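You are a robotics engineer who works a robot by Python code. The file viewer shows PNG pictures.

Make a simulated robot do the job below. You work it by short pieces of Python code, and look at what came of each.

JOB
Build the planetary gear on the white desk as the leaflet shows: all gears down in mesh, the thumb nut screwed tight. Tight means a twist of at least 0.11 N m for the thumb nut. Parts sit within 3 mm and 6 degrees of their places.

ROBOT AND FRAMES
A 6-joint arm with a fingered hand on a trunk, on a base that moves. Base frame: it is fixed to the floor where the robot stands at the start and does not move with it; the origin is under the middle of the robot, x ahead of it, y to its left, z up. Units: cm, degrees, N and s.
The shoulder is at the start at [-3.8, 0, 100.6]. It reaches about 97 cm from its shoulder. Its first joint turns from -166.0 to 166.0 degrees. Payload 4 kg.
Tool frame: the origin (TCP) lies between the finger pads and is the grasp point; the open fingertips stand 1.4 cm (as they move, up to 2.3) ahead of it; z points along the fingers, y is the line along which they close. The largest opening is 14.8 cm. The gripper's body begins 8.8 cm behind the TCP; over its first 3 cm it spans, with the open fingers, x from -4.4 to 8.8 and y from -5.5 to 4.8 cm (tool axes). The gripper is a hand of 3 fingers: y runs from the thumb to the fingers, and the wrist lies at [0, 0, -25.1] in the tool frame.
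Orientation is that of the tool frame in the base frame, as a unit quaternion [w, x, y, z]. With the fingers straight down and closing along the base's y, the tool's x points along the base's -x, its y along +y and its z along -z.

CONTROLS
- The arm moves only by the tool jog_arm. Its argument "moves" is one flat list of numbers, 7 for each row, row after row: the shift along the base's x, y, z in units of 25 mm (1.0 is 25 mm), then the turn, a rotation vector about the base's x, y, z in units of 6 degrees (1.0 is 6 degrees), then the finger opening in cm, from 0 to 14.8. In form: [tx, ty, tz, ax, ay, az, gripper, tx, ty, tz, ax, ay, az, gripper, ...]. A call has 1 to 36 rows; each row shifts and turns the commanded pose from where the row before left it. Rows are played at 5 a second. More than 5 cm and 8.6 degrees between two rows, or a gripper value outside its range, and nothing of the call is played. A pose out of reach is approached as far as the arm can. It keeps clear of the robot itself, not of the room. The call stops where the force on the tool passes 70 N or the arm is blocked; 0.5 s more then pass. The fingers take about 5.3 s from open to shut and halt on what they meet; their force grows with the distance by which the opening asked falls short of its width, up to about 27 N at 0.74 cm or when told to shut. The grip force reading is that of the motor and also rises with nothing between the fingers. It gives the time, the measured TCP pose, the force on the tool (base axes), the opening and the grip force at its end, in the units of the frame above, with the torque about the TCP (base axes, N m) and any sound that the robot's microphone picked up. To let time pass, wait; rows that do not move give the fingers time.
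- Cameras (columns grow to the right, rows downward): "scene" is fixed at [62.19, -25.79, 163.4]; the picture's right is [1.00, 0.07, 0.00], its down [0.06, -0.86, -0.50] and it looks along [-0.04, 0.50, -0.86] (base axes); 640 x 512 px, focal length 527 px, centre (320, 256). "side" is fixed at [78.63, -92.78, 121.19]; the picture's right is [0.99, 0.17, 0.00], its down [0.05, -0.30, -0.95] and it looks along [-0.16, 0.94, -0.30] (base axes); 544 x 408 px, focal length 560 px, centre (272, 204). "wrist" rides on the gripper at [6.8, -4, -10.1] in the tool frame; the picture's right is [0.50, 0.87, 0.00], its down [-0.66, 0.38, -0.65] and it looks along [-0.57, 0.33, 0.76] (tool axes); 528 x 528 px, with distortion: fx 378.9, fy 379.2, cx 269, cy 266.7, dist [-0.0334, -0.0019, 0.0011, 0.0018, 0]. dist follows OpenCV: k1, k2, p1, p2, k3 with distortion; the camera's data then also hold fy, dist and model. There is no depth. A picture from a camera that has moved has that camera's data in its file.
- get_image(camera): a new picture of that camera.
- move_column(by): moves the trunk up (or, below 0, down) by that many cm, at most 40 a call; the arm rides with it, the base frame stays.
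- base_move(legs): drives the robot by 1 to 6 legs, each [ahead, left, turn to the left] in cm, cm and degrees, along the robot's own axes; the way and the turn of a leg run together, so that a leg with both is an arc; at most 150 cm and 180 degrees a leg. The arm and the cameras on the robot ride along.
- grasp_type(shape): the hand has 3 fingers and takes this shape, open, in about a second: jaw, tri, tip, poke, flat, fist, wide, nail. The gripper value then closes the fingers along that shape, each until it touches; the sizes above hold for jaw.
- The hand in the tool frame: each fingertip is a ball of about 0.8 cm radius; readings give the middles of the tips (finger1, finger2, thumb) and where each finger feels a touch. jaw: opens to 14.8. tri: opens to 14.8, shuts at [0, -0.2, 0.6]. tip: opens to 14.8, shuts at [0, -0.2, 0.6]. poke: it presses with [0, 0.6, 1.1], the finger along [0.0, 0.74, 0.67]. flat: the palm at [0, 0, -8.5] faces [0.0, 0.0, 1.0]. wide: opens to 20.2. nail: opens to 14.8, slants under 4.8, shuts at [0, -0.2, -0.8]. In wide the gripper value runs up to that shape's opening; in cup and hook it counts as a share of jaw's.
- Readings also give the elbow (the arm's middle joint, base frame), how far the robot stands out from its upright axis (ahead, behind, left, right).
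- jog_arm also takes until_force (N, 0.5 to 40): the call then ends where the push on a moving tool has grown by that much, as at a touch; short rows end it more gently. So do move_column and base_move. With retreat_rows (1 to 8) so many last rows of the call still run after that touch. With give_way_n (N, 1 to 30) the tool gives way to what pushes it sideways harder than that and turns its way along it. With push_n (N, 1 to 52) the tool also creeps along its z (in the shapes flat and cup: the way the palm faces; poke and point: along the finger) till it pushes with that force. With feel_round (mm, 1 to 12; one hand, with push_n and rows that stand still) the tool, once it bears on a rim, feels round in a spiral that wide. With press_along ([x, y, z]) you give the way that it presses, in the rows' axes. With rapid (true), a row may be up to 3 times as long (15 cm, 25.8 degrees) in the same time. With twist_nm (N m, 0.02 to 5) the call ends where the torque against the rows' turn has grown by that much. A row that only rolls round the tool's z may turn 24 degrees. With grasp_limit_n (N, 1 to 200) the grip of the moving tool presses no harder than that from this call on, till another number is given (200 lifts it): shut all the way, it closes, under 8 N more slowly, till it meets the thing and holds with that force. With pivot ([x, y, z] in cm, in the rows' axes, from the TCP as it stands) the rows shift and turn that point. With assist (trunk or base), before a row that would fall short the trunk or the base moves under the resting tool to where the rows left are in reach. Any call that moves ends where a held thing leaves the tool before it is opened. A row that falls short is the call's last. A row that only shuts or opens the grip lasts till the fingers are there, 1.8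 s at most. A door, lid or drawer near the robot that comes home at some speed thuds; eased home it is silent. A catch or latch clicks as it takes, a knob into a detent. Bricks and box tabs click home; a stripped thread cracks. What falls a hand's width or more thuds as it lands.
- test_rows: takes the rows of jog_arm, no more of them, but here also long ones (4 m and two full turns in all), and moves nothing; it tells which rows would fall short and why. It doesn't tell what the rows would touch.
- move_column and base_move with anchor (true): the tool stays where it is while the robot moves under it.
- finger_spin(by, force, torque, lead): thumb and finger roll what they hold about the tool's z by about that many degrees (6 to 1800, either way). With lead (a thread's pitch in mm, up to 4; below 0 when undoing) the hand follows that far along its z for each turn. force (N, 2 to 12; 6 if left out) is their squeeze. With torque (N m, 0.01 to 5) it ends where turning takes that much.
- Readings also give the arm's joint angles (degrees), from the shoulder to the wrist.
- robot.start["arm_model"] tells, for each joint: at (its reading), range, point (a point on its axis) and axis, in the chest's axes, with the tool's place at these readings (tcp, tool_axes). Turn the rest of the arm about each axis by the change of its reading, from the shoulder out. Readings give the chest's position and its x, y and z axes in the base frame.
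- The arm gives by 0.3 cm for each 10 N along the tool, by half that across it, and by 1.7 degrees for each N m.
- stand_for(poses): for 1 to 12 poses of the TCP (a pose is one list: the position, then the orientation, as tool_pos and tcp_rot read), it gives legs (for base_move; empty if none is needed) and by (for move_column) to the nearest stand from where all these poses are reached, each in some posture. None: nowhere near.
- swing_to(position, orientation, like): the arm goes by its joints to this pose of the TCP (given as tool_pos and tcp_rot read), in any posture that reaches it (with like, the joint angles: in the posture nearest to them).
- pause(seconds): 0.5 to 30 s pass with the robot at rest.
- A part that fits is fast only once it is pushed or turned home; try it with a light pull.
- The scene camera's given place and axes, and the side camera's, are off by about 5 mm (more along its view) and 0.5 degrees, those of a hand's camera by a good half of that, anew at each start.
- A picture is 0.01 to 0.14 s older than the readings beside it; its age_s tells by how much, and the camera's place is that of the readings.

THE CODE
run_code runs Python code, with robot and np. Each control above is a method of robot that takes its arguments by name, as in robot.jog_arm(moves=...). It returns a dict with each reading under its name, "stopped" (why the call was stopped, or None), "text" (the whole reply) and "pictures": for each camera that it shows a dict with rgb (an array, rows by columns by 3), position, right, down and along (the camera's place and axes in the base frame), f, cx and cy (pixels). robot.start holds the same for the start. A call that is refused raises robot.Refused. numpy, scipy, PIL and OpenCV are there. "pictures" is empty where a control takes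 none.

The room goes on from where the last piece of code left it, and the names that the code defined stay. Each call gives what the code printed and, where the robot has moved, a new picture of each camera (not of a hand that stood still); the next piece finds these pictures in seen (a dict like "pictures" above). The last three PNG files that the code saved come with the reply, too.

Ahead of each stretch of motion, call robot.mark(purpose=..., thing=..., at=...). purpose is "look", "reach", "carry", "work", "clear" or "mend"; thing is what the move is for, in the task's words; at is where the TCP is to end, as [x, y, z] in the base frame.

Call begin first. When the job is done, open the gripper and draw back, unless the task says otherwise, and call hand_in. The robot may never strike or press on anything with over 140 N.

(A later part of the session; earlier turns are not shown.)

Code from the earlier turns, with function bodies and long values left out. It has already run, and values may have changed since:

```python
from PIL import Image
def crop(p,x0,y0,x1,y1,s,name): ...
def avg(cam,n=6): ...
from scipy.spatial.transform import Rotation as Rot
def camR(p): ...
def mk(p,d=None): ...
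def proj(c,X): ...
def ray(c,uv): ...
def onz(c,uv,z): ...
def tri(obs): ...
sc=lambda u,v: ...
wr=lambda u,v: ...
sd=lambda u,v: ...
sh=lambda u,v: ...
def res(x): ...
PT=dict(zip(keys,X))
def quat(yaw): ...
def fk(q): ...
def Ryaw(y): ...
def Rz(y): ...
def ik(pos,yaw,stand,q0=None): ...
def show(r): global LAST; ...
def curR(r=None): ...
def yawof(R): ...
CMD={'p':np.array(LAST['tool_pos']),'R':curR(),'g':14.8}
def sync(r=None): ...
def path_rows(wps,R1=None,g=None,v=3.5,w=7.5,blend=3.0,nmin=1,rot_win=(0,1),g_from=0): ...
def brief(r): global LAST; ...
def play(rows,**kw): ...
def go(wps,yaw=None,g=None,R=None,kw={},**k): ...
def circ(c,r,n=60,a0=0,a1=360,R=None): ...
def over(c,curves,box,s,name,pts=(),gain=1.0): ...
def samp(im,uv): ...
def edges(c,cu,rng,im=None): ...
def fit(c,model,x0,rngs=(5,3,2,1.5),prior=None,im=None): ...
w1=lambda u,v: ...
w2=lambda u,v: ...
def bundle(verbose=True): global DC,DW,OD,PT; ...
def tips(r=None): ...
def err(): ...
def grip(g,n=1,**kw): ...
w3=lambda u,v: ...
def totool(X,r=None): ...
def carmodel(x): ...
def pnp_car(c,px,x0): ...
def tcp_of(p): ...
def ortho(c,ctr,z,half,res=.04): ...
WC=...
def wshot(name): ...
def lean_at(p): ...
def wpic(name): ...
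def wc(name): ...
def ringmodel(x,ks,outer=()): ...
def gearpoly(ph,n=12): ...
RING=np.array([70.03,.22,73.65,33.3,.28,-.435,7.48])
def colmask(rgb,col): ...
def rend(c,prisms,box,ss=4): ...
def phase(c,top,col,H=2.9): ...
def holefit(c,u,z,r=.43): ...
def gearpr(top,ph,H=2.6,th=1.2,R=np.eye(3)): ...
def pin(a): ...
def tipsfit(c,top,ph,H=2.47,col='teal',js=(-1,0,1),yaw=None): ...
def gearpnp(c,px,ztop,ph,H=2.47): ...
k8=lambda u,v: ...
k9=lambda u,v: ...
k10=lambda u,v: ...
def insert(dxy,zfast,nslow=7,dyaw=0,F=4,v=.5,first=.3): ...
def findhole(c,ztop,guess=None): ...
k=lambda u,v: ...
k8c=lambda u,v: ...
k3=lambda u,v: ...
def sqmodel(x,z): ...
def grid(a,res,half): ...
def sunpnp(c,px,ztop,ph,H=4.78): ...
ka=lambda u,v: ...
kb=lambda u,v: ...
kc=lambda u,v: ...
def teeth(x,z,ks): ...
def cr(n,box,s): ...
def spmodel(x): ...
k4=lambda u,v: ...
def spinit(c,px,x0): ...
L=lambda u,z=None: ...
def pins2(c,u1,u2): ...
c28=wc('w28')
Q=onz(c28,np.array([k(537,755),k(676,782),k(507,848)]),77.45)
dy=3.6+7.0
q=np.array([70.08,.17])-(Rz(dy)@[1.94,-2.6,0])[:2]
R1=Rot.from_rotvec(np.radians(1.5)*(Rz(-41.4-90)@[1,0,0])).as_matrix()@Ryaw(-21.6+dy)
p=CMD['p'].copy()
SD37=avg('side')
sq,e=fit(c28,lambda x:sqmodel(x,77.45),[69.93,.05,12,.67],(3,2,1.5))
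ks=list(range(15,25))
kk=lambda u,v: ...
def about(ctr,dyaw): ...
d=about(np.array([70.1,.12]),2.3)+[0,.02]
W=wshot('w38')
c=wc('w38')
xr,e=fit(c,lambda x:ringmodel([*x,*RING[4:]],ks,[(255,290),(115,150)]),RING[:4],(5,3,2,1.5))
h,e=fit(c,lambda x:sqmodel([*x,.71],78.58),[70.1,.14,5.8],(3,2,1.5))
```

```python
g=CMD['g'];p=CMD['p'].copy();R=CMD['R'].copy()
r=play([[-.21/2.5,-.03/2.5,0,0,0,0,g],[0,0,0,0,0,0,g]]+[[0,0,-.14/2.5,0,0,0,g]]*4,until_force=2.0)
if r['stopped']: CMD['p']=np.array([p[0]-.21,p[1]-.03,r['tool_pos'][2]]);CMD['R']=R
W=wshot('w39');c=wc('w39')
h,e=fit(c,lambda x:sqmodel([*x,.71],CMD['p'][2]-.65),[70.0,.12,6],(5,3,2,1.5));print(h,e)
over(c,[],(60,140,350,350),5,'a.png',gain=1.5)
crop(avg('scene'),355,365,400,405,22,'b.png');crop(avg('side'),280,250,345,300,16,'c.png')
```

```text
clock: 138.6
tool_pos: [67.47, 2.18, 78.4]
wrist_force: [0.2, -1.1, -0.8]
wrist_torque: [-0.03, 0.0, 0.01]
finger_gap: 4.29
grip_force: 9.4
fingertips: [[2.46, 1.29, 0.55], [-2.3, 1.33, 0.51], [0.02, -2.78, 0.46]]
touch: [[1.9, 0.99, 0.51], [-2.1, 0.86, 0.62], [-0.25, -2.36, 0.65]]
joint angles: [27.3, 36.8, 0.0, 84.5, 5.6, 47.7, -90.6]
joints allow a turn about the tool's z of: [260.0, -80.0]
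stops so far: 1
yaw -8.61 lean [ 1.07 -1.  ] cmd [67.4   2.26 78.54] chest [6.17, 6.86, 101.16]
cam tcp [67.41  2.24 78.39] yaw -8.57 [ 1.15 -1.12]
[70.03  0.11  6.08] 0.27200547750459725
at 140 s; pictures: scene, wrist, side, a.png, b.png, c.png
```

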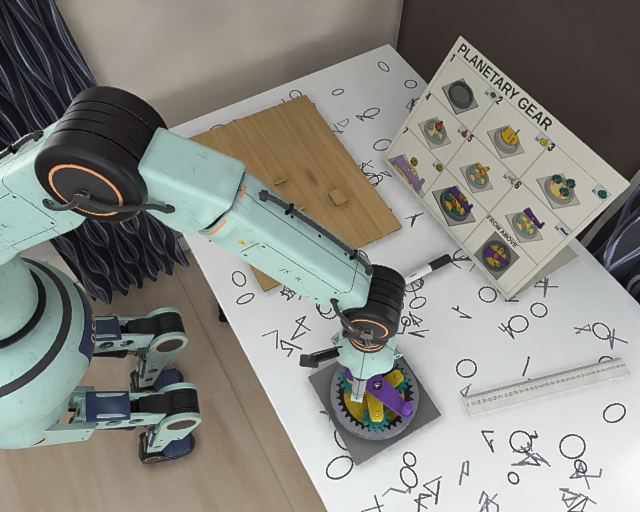

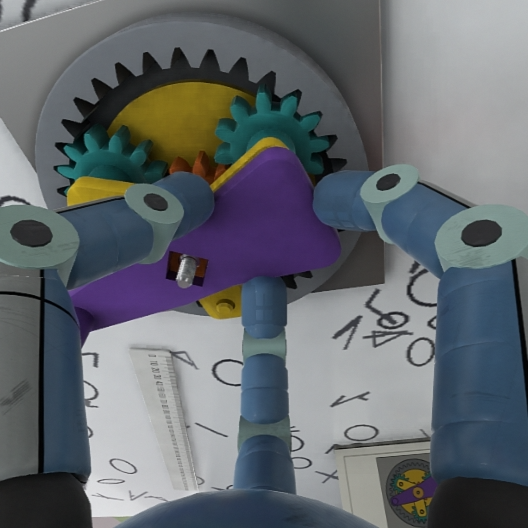

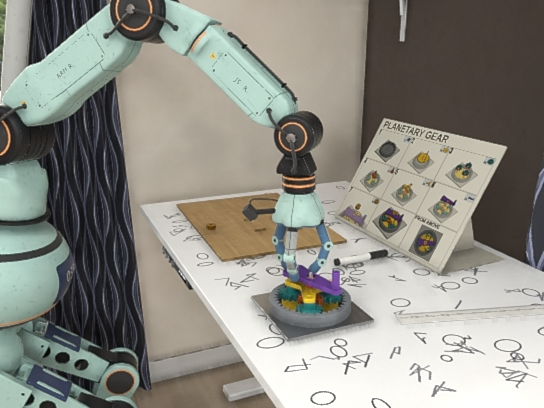

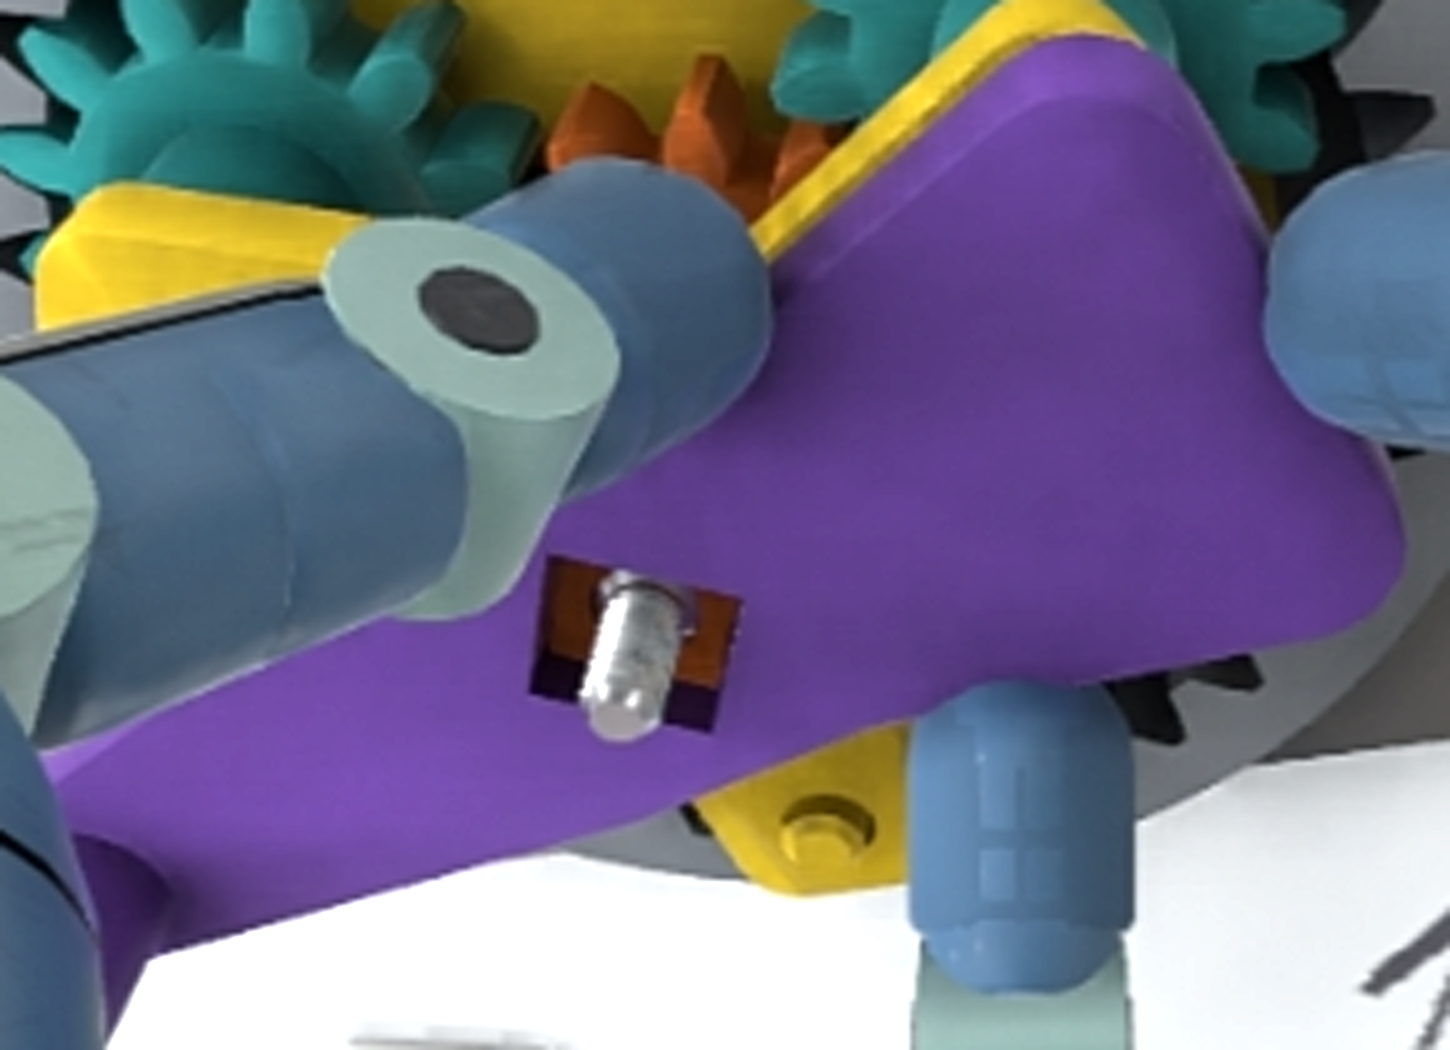

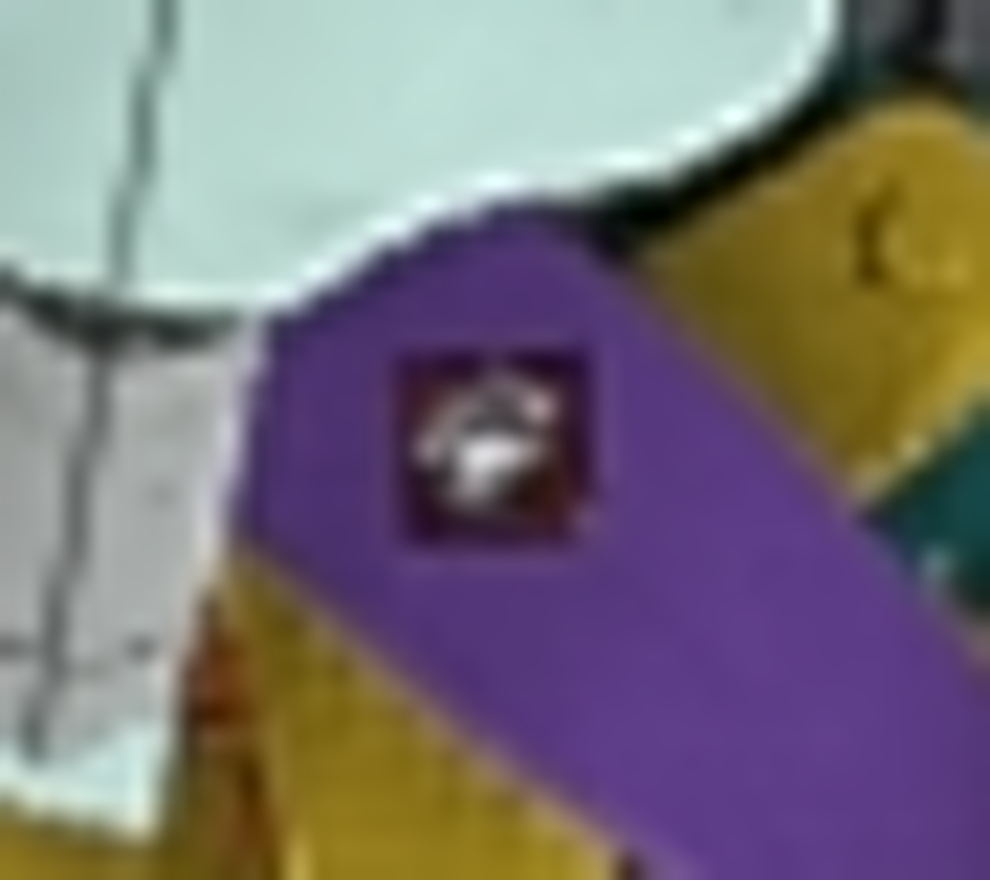

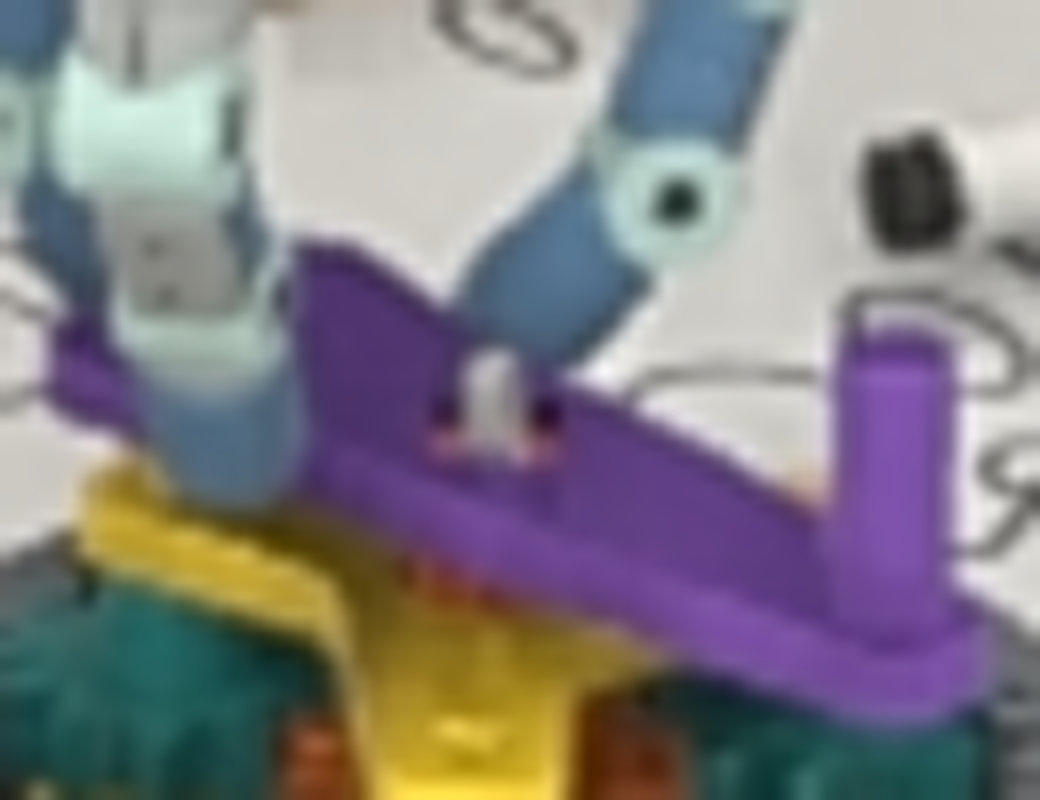

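```python
p=CMD['p'].copy();R=CMD['R'].copy()
r=play([[0,0,-.14/2.5,0,0,0,g]]*3,until_force=2.0)
if r['stopped']: CMD['p']=np.array([p[0],p[1],r['tool_pos'][2]]);CMD['R']=R
W=wshot('w40');c=wc('w40')
over(c,[],(60,140,350,350),5,'a.png',gain=1.5);crop(avg('side'),280,250,345,300,16,'c.png')
Image.fromarray(np.hstack([cr('w12',(425,150,525,230),7),cr('w1',(150,98,200,138),14)])).save('b.png')
```

```text
clock: 143.5
tool_pos: [67.38, 2.16, 78.15]
wrist_force: [-0.2, -0.4, -1.3]
wrist_torque: [0.02, 0.01, -0.01]
finger_gap: 4.32
grip_force: 8.5
fingertips: [[2.38, 1.38, 0.49], [-2.35, 1.38, 0.42], [0.02, -2.78, 0.46]]
touch: [[1.9, 1.14, 0.48], [-1.88, 1.05, 0.58], [-0.21, -2.28, 0.54]]
joint angles: [27.3, 37.2, 0.0, 84.6, 5.6, 47.2, -90.6]
joints allow a turn about the tool's z of: [260.0, -80.0]
stops so far: 1
yaw -8.61 lean [ 1.07 -1.  ] cmd [67.4   2.26 78.12] chest [6.17, 6.86, 101.15]
cam tcp [67.42  2.23 78.07] yaw -8.60 [ 1.05 -1.02]
at 144 s; pictures: scene, wrist, side, a.png, c.png, b.png
```

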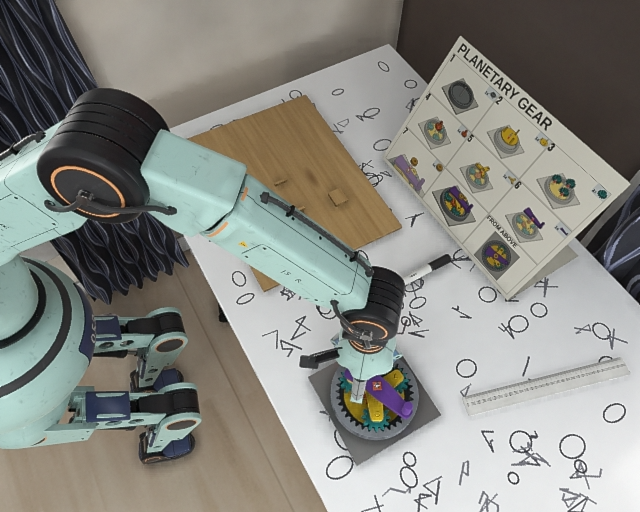

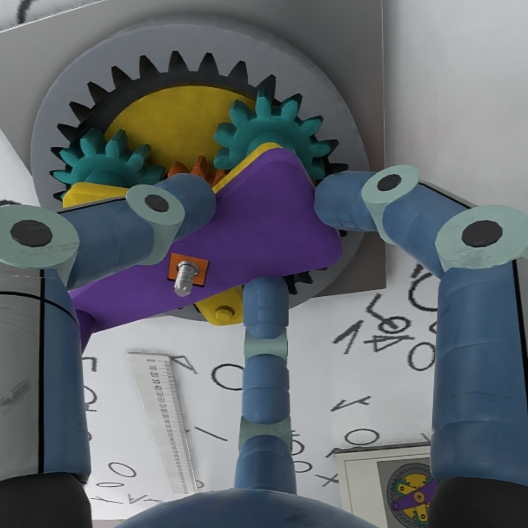

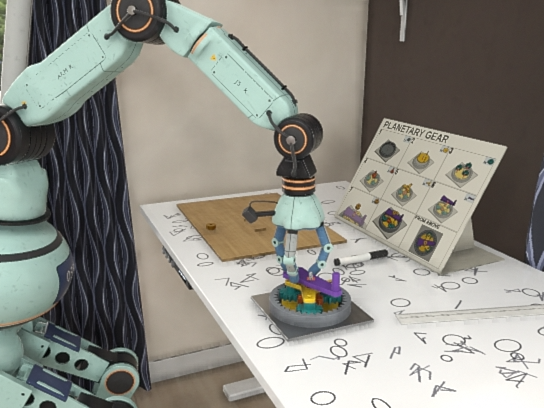

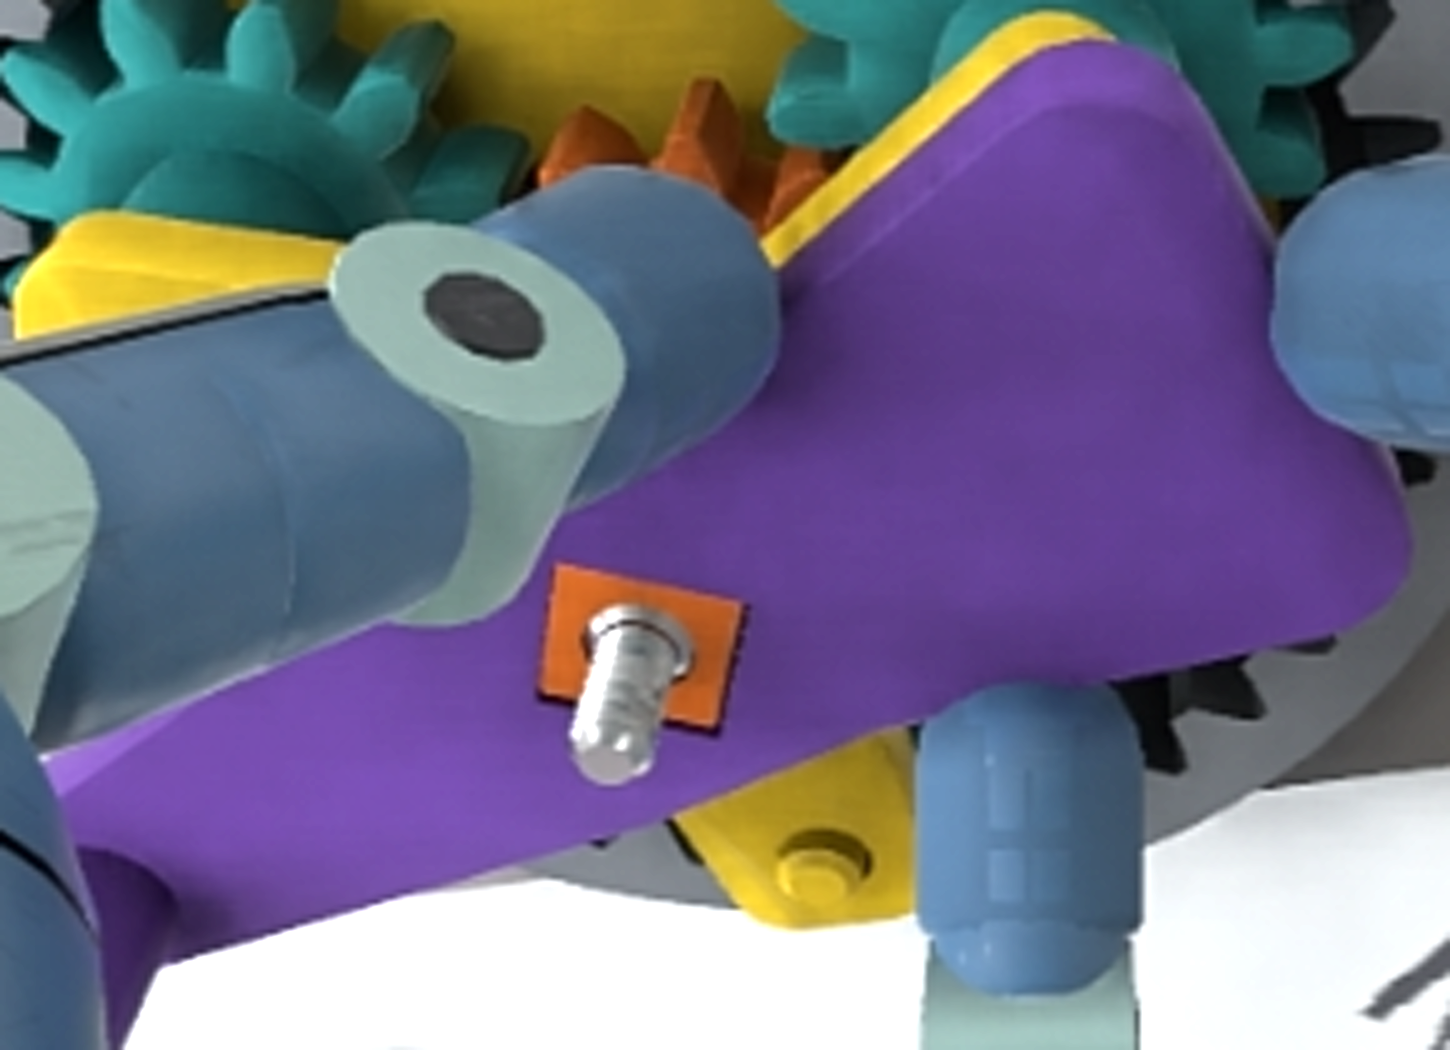

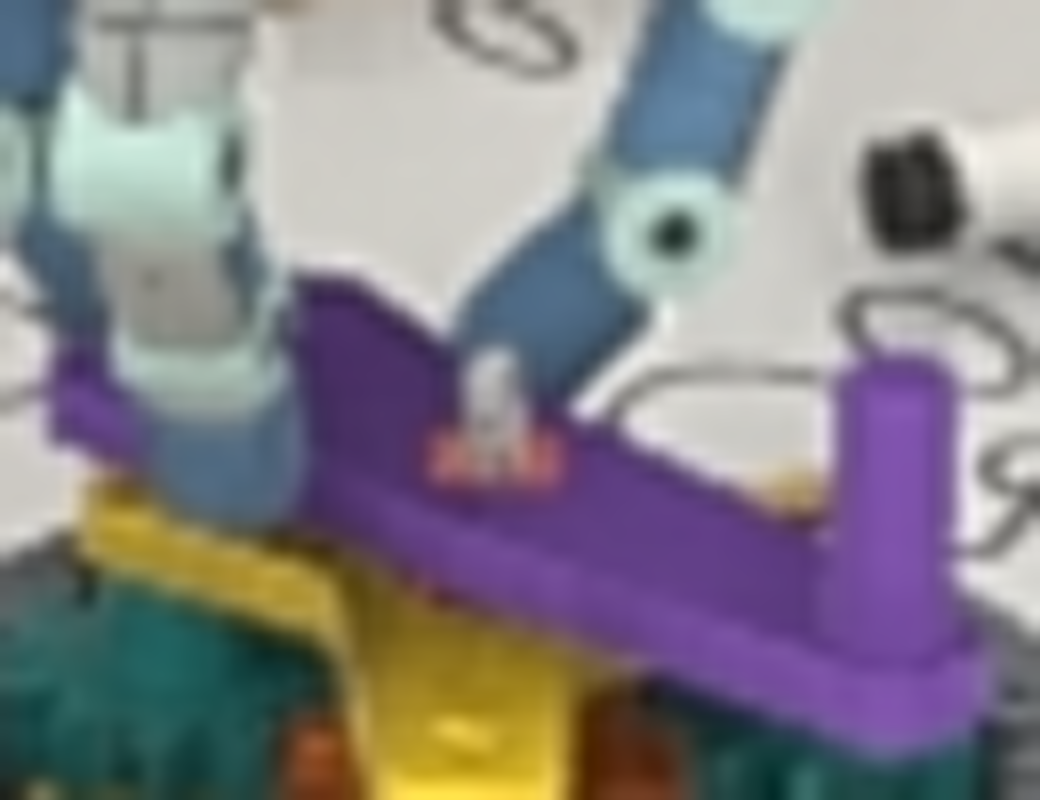

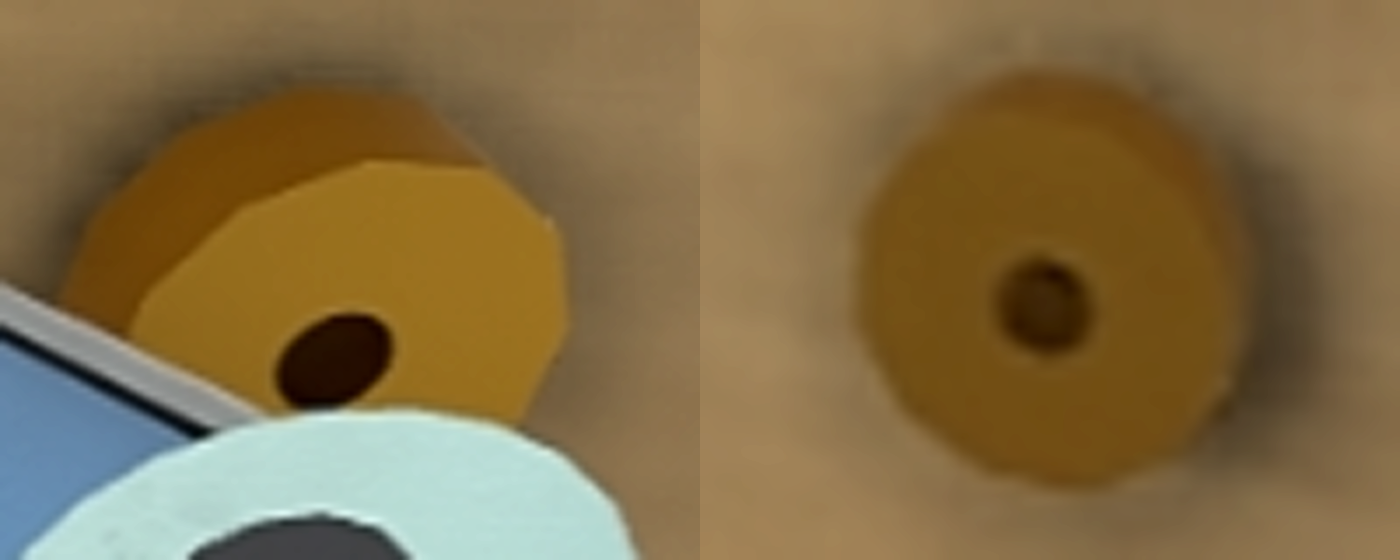

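```python
nut=onz(wc('w12'),(425+335/7,150+360/7),73.0);print(nut,PT['nut'])
robot.mark(purpose='clear',thing='crank',at=[67.4,2.3,82])
grip(5.4)
robot.mark(purpose='reach',thing='thumb nut',at=[40.8,36.8,73.5])
p=CMD['p'].copy()
go([[p[0],p[1],83.5],[40.8,36.8,80],[40.8,36.8,75.2]],yaw=-9,g=3.6,blend=2.7,rot_win=(.25,.9),g_from=.3)
W=wshot('w41');c=wc('w41');over(c,[],(150,100,390,340),5,'a.png',gain=1.4);SC41=avg('scene');crop(SC41,320,340,430,445,9,'b.png');SD41=avg('side');crop(SD41,262,250,358,335,11,'c.png')
```

```text
[40.78 36.87 73.  ] [40.7  37.09 73.01]
clock: 145.4
tool_pos: [67.38, 2.16, 78.17]
wrist_force: [-0.7, 0.1, -0.8]
mean force: [-0.03, -0.26, -0.15]
wrist_torque: [0.0, 0.03, -0.01]
finger_gap: 5.5
grip_force: 0.1
fingertips: [[3.01, 1.7, 0.49], [-2.98, 1.66, 0.6], [0.03, -3.45, 0.49]]
joint angles: [27.3, 37.1, 0.0, 84.6, 5.6, 47.2, -90.6]
joints allow a turn about the tool's z of: [260.0, -80.0]
stops so far: 1
yaw -8.73 lean [ 1.07 -1.  ] cmd [67.4   2.26 78.12] chest [6.16, 6.86, 101.16]
clock: 149.9
tool_pos: [40.91, 36.93, 74.98]
wrist_force: [-0.1, 0.7, -0.3]
wrist_torque: [0.03, 0.0, 0.01]
finger_gap: 3.62
grip_force: 0.0
fingertips: [[2.27, 1.23, 0.55], [-2.17, 1.31, 0.63], [-0.05, -2.64, 0.7]]
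joint angles: [-21.1, 23.9, 0.0, 119.2, -9.5, 26.7, -30.2]
joints allow a turn about the tool's z of: [200.0, -140.0]
stops so far: 1
yaw -9.18 lean [ 0.11 -0.12] cmd [40.8 36.8 75.2] chest [6.16, 6.85, 101.16]
cam tcp [40.96 36.8  75.05] yaw -9.17 [ 0.26 -0.08]
at 150 s; pictures: scene, wrist, side, a.png, b.png, c.png
```

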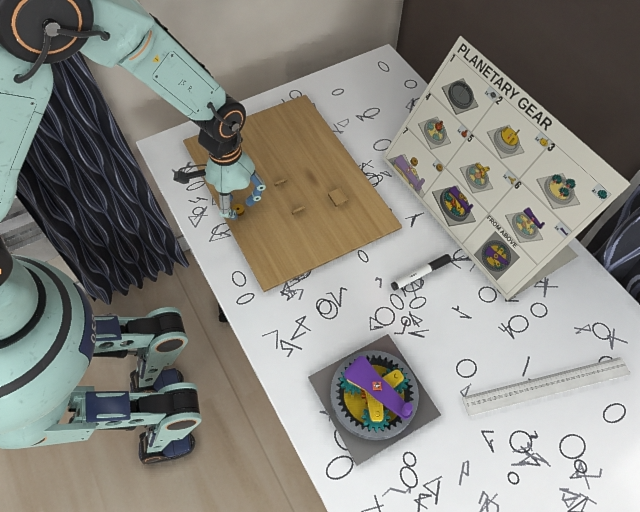

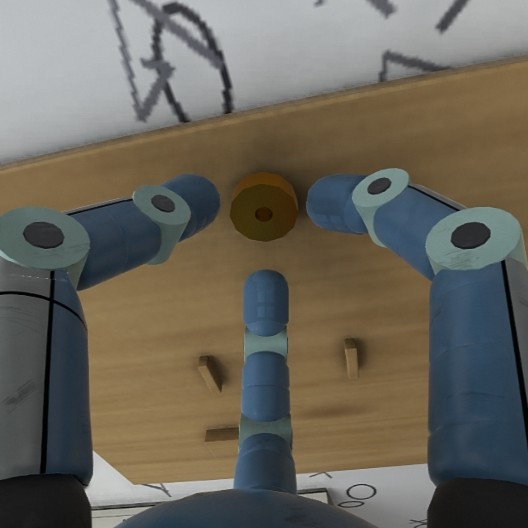

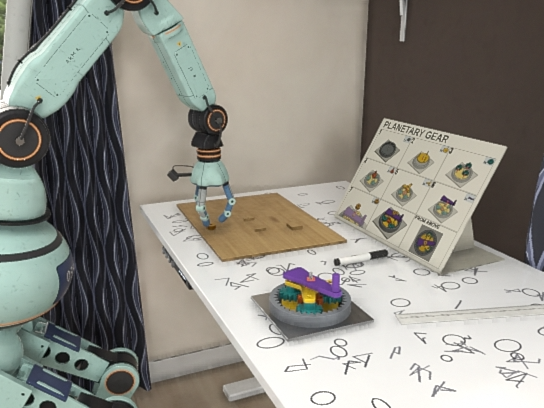

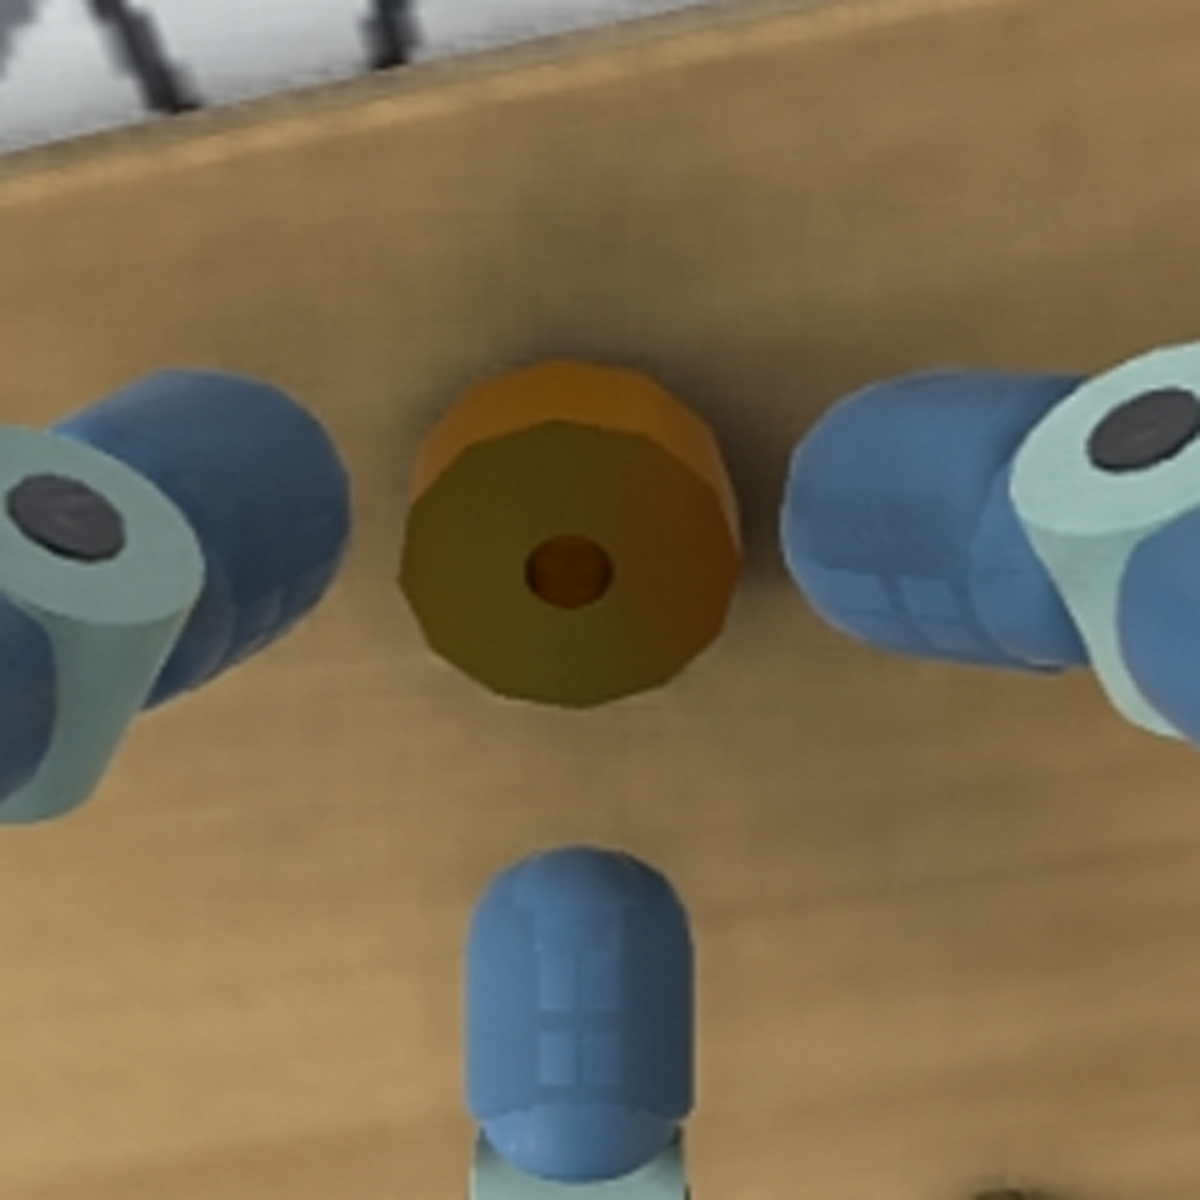

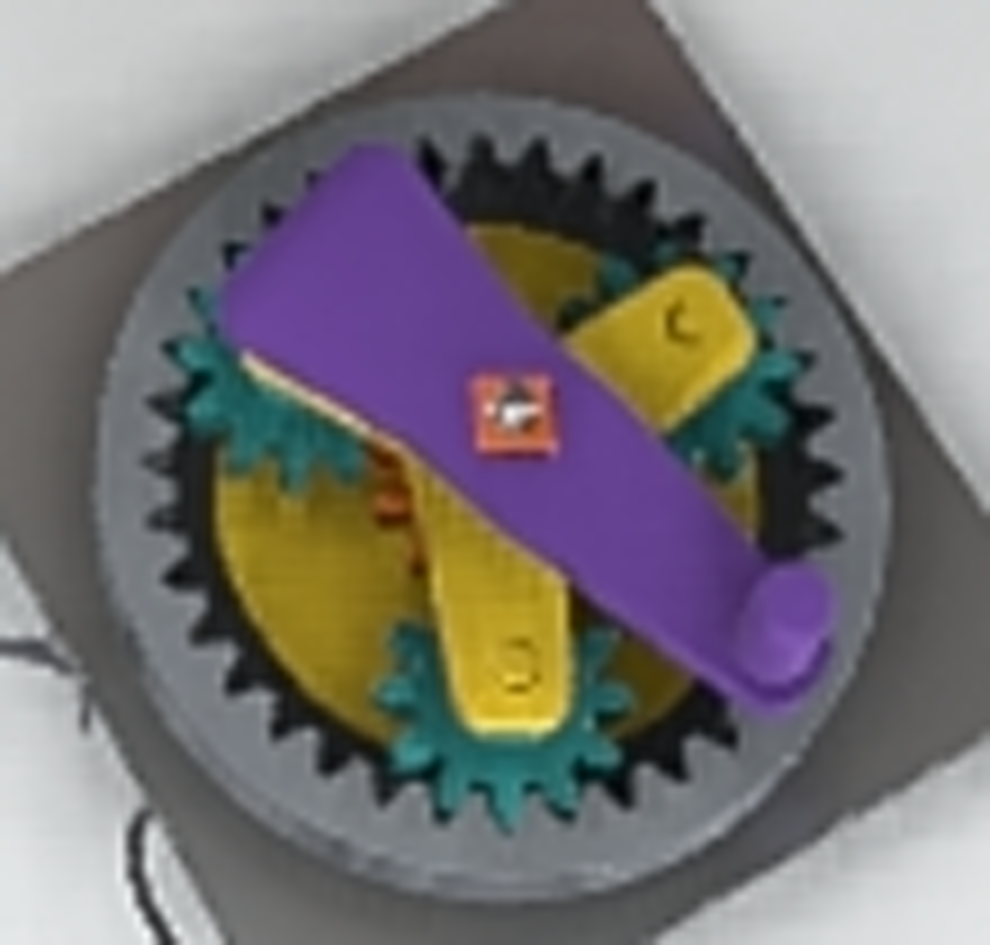

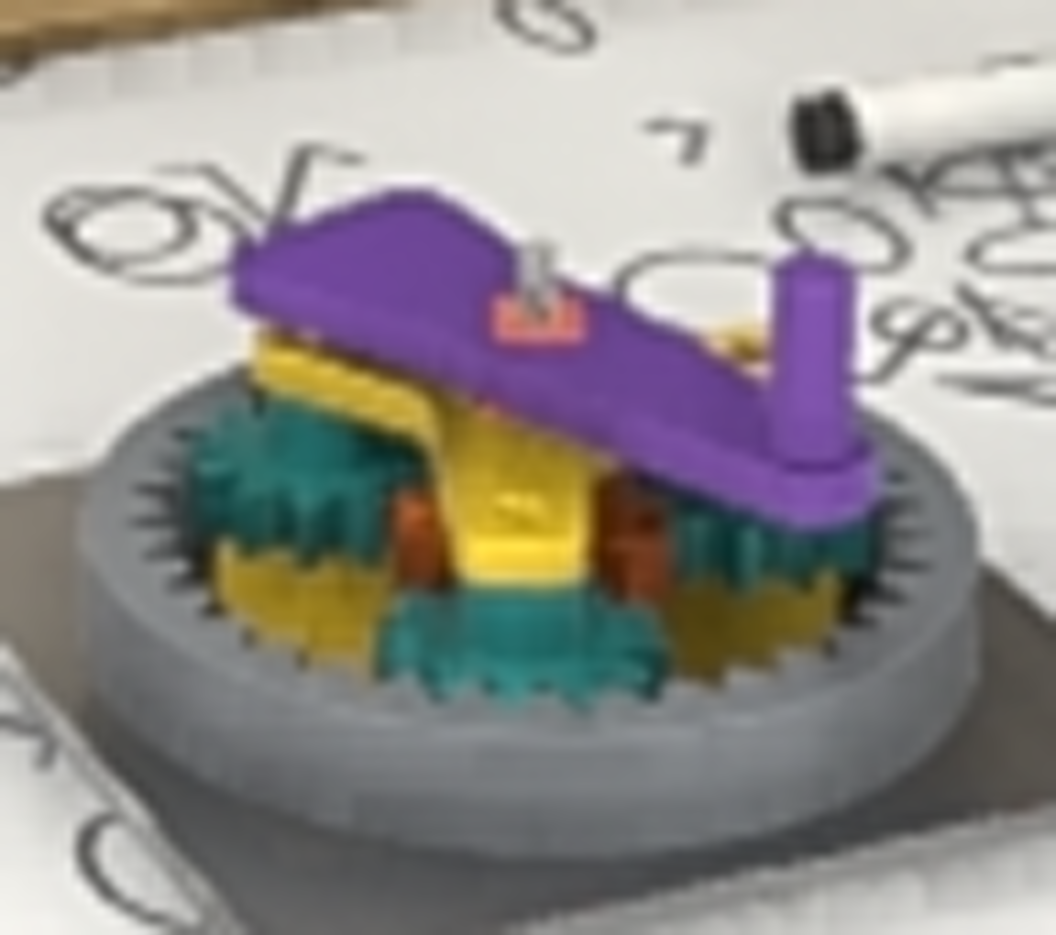

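```python
def nutmodel(x,ks=range(12),R=np.eye(3)):
    L=[];t=np.linspace(-.2,.2,5)*x[4]
    for k_ in ks:L.append(np.array(x[:3])+np.stack([0*t+x[4],t,0*t],1)@(R@Rz(x[3]+30*k_)).T)
    return L+[circ(x[:3],x[5],24,R=R)]
for z in(73.0,73.2):
    p0=onz(c,kb(570,571),z)
    x,e=fit(c,lambda x:nutmodel([x[0],x[1],z,*x[2:]]),[*p0[:2],8,1.27,.33],(4,3,2,1.5));print(z,np.round(x,3),e)
    cn=onz(c,kb(561,420),z);zs=np.arange(71,73,.01);print('height',z-zs[np.argmin([np.linalg.norm((onz(c,kb(563,359),zz)-cn)[:2]) for zz in zs])])
```

```text
73.0 [40.94 36.83  9.98  1.26  0.33] 0.0961879108492193
height 0.959999999999468
73.2 [40.82 36.78 10.01  1.24  0.33] 0.09404464208093358
height 0.9399999999993582
at 150 s; pictures: none, as the robot has not moved
```

```python
rows=path_rows([[40.8,36.72,73.66]],Ryaw(-20),3.3,v=.8,w=5)+[[0,0,0,0,0,0,3.3]]
play(rows)
play([[0,0,0,0,0,0,.8]]*2,grasp_limit_n=9)
W=wshot('w42');c=wc('w42');over(c,[],(150,100,390,340),5,'a.png',gain=1.4);crop(avg('side'),188,200,238,240,20,'b.png')
```

```text
clock: 150.8
tool_pos: [40.89, 36.79, 73.72]
wrist_force: [-0.3, -0.7, -0.6]
wrist_torque: [0.01, -0.03, 0.02]
finger_gap: 3.31
grip_force: 0.1
fingertips: [[2.1, 1.16, 0.56], [-2.08, 1.21, 0.64], [-0.01, -2.57, 0.65]]
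joint angles: [-20.9, 25.9, 0.0, 119.2, -10.0, 24.8, -19.1]
joints allow a turn about the tool's z of: [190.0, -150.0]
stops so far: 1
yaw -19.92 lean [ 0.17 -0.38] cmd [40.8  36.72 73.66] chest [6.17, 6.86, 101.16]
clock: 151.8
tool_pos: [40.88, 36.77, 73.71]
wrist_force: [0.9, -0.6, 0.8]
mean force: [-0.1, -0.25, 0.45]
wrist_torque: [0.02, 0.0, -0.01]
finger_gap: 2.16
grip_force: 8.8
fingertips: [[1.5, 0.73, 0.63], [-1.57, 0.84, 0.5], [-0.05, -1.76, 0.61]]
touch: [[1.1, 0.56, 0.67], [-1.15, 0.57, 0.56], [0.15, -1.36, 0.48]]
joint angles: [-20.9, 25.9, 0.0, 119.2, -10.0, 24.8, -19.2]
joints allow a turn about the tool's z of: [190.0, -150.0]
stops so far: 1
yaw -19.70 lean [ 0.21 -0.15] cmd [40.8  36.72 73.66] chest [6.16, 6.86, 101.15]
cam tcp [40.86 36.71 73.45] yaw -19.76 [ 0.04 -0.22]
at 152 s; pictures: scene, wrist, side, a.png, b.png
```

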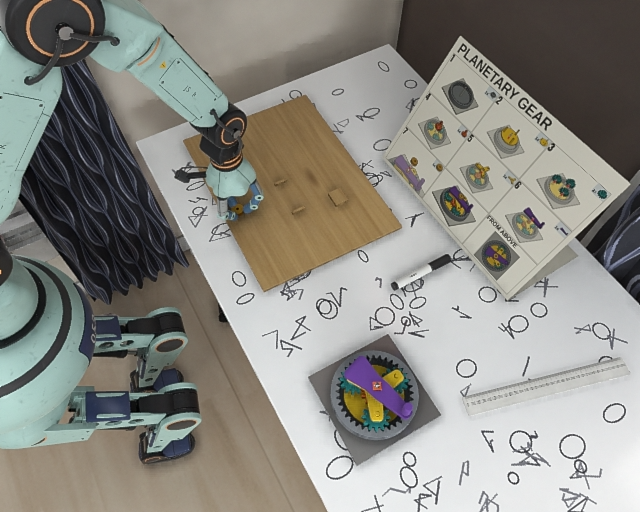

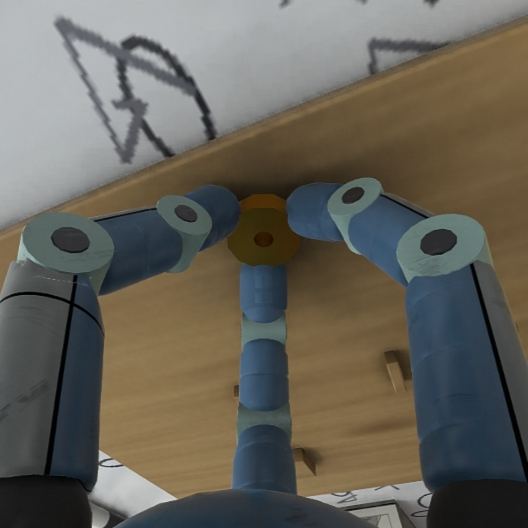

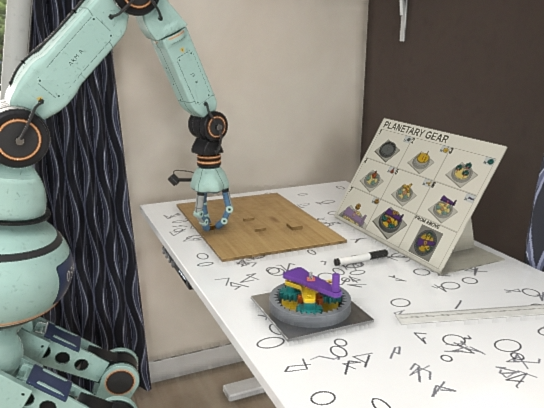

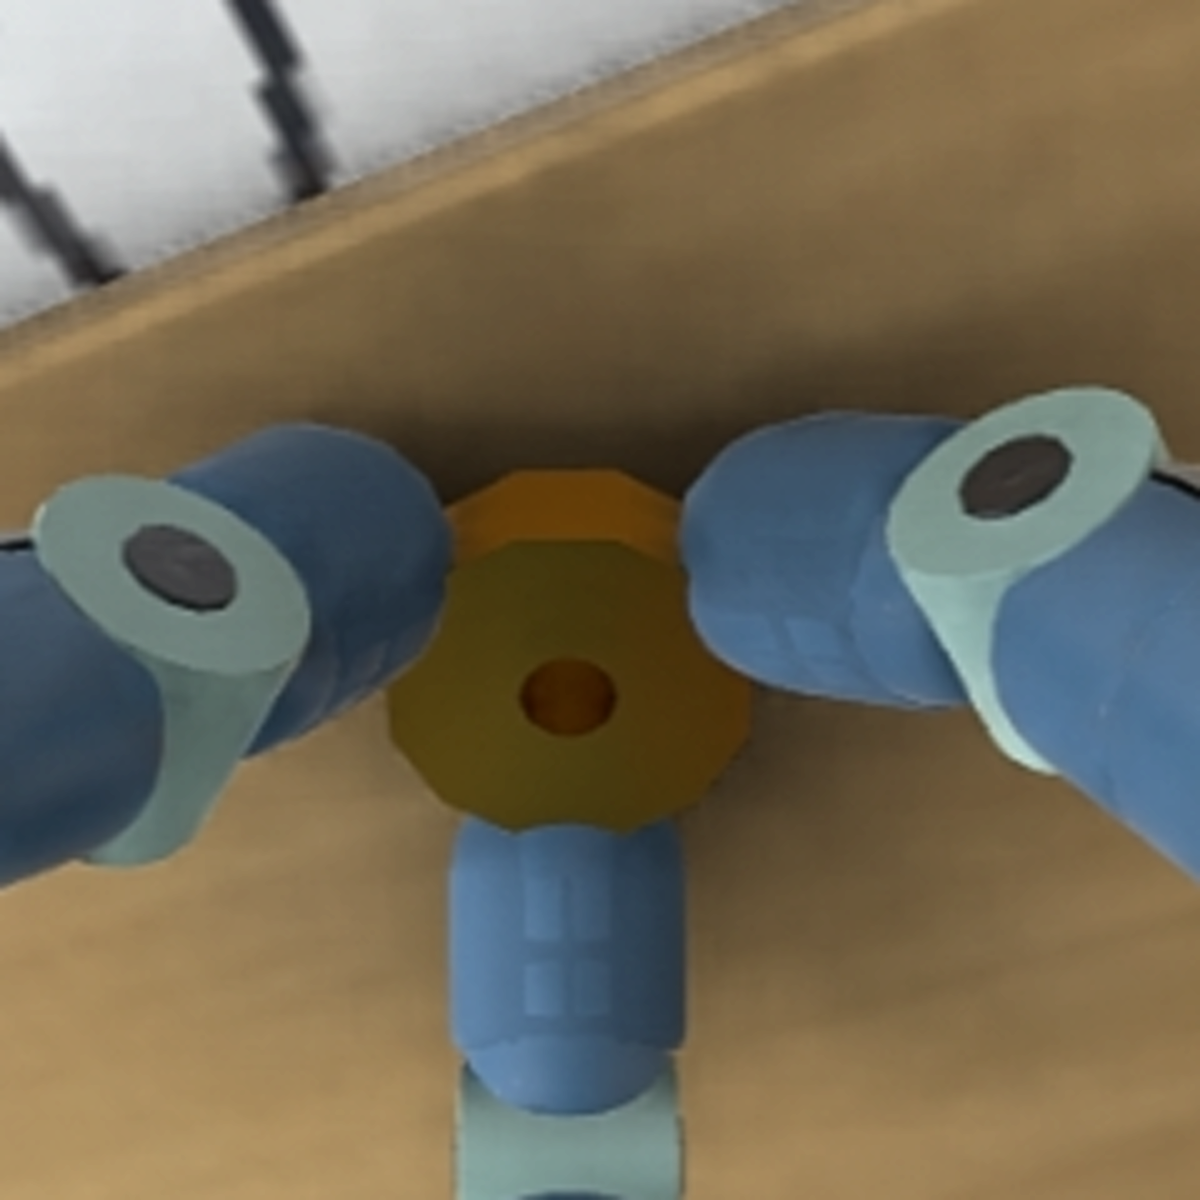

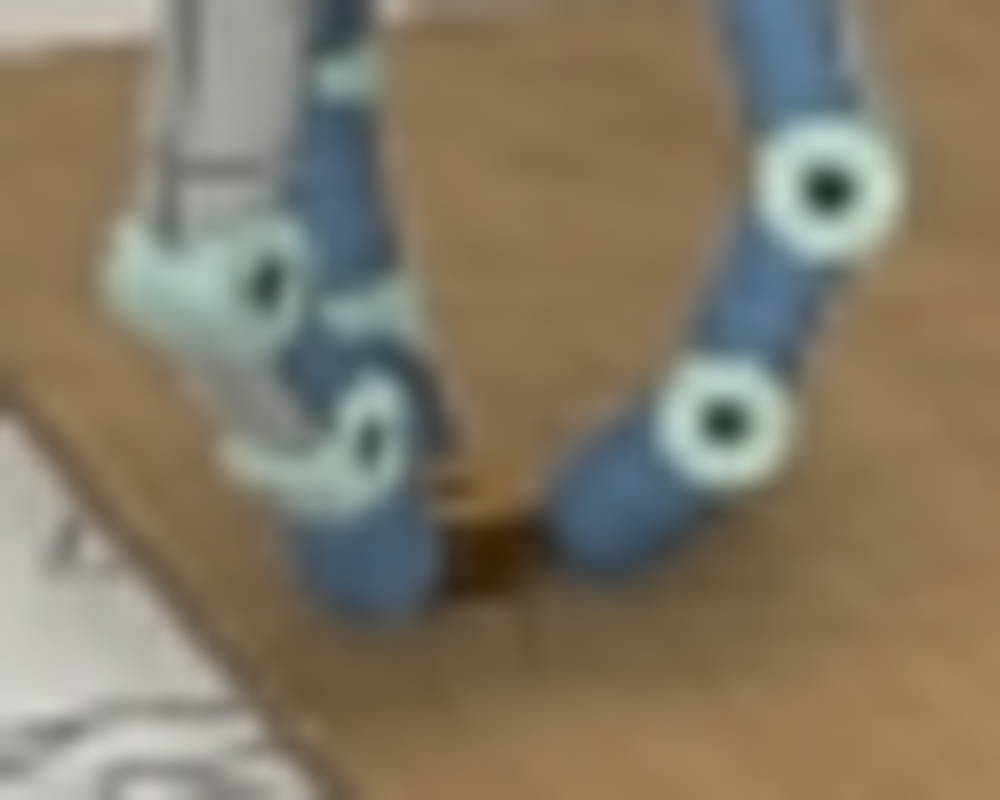

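```python
q=np.array([69.97,.14])
robot.mark(purpose='carry',thing='thumb nut',at=[*q,80])
p=CMD['p'].copy()
go([[p[0],p[1],79],[*q,83.5],[*q,81.0]],yaw=-9,blend=3,rot_win=(.2,.9),v=3.2)
W=wshot('w43');c=wc('w43');over(c,[],(120,60,410,340),4,'a.png',gain=1.4);SD43=avg('side');crop(SD43,285,245,340,295,18,'b.png')
ks=list(range(13,23));xr,e=fit(c,lambda x:ringmodel([*x,*RING[4:]],ks,[(245,280),(120,160)]),RING[:4],(5,3,2,1.5));print('ring',xr,e)
for n,dz in(('w42',.4),('w43',.4)):
    cc=wc(n);p=WC[n][0];print(n,fit(cc,lambda x:nutmodel([*x,1.245,.328],[1,2,3,6,9,10,11]),[p[0],p[1],p[2]-dz,yawof(WC[n][1])+30],(5,3,2,1.5)),p)
```

```text
clock: 156.6
tool_pos: [70.19, -0.02, 80.82]
wrist_force: [-0.4, 1.0, -1.2]
wrist_torque: [0.0, 0.01, 0.02]
finger_gap: 2.21
grip_force: 9.0
fingertips: [[1.63, 0.79, 0.62], [-1.57, 0.84, 0.5], [0.06, -1.8, 0.48]]
touch: [[1.15, 0.45, 0.59], [-1.05, 0.61, 0.52], [0.07, -1.33, 0.48]]
joint angles: [29.6, 39.7, 0.0, 74.4, 6.4, 56.4, -92.2]
joints allow a turn about the tool's z of: [260.0, -80.0]
stops so far: 1
yaw -9.06 lean [-0.13 -0.22] cmd [69.97  0.14 81.  ] chest [6.17, 6.86, 101.16]
cam tcp [70.15  0.12 80.9 ] yaw -9.05 [-0.11 -0.1 ]
ring [70.02  0.15 73.79 33.5 ] 0.10936819448818479
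w42 (array([40.77, 36.7 , 73.3 , 10.68]), np.float64(0.0974103040773837)) [40.8  36.72 73.66]
w43 (array([70.02,  0.15, 80.59, 20.63]), np.float64(0.10873944431174801)) [69.97  0.14 81.  ]
at 157 s; pictures: scene, wrist, side, a.png, b.png
```

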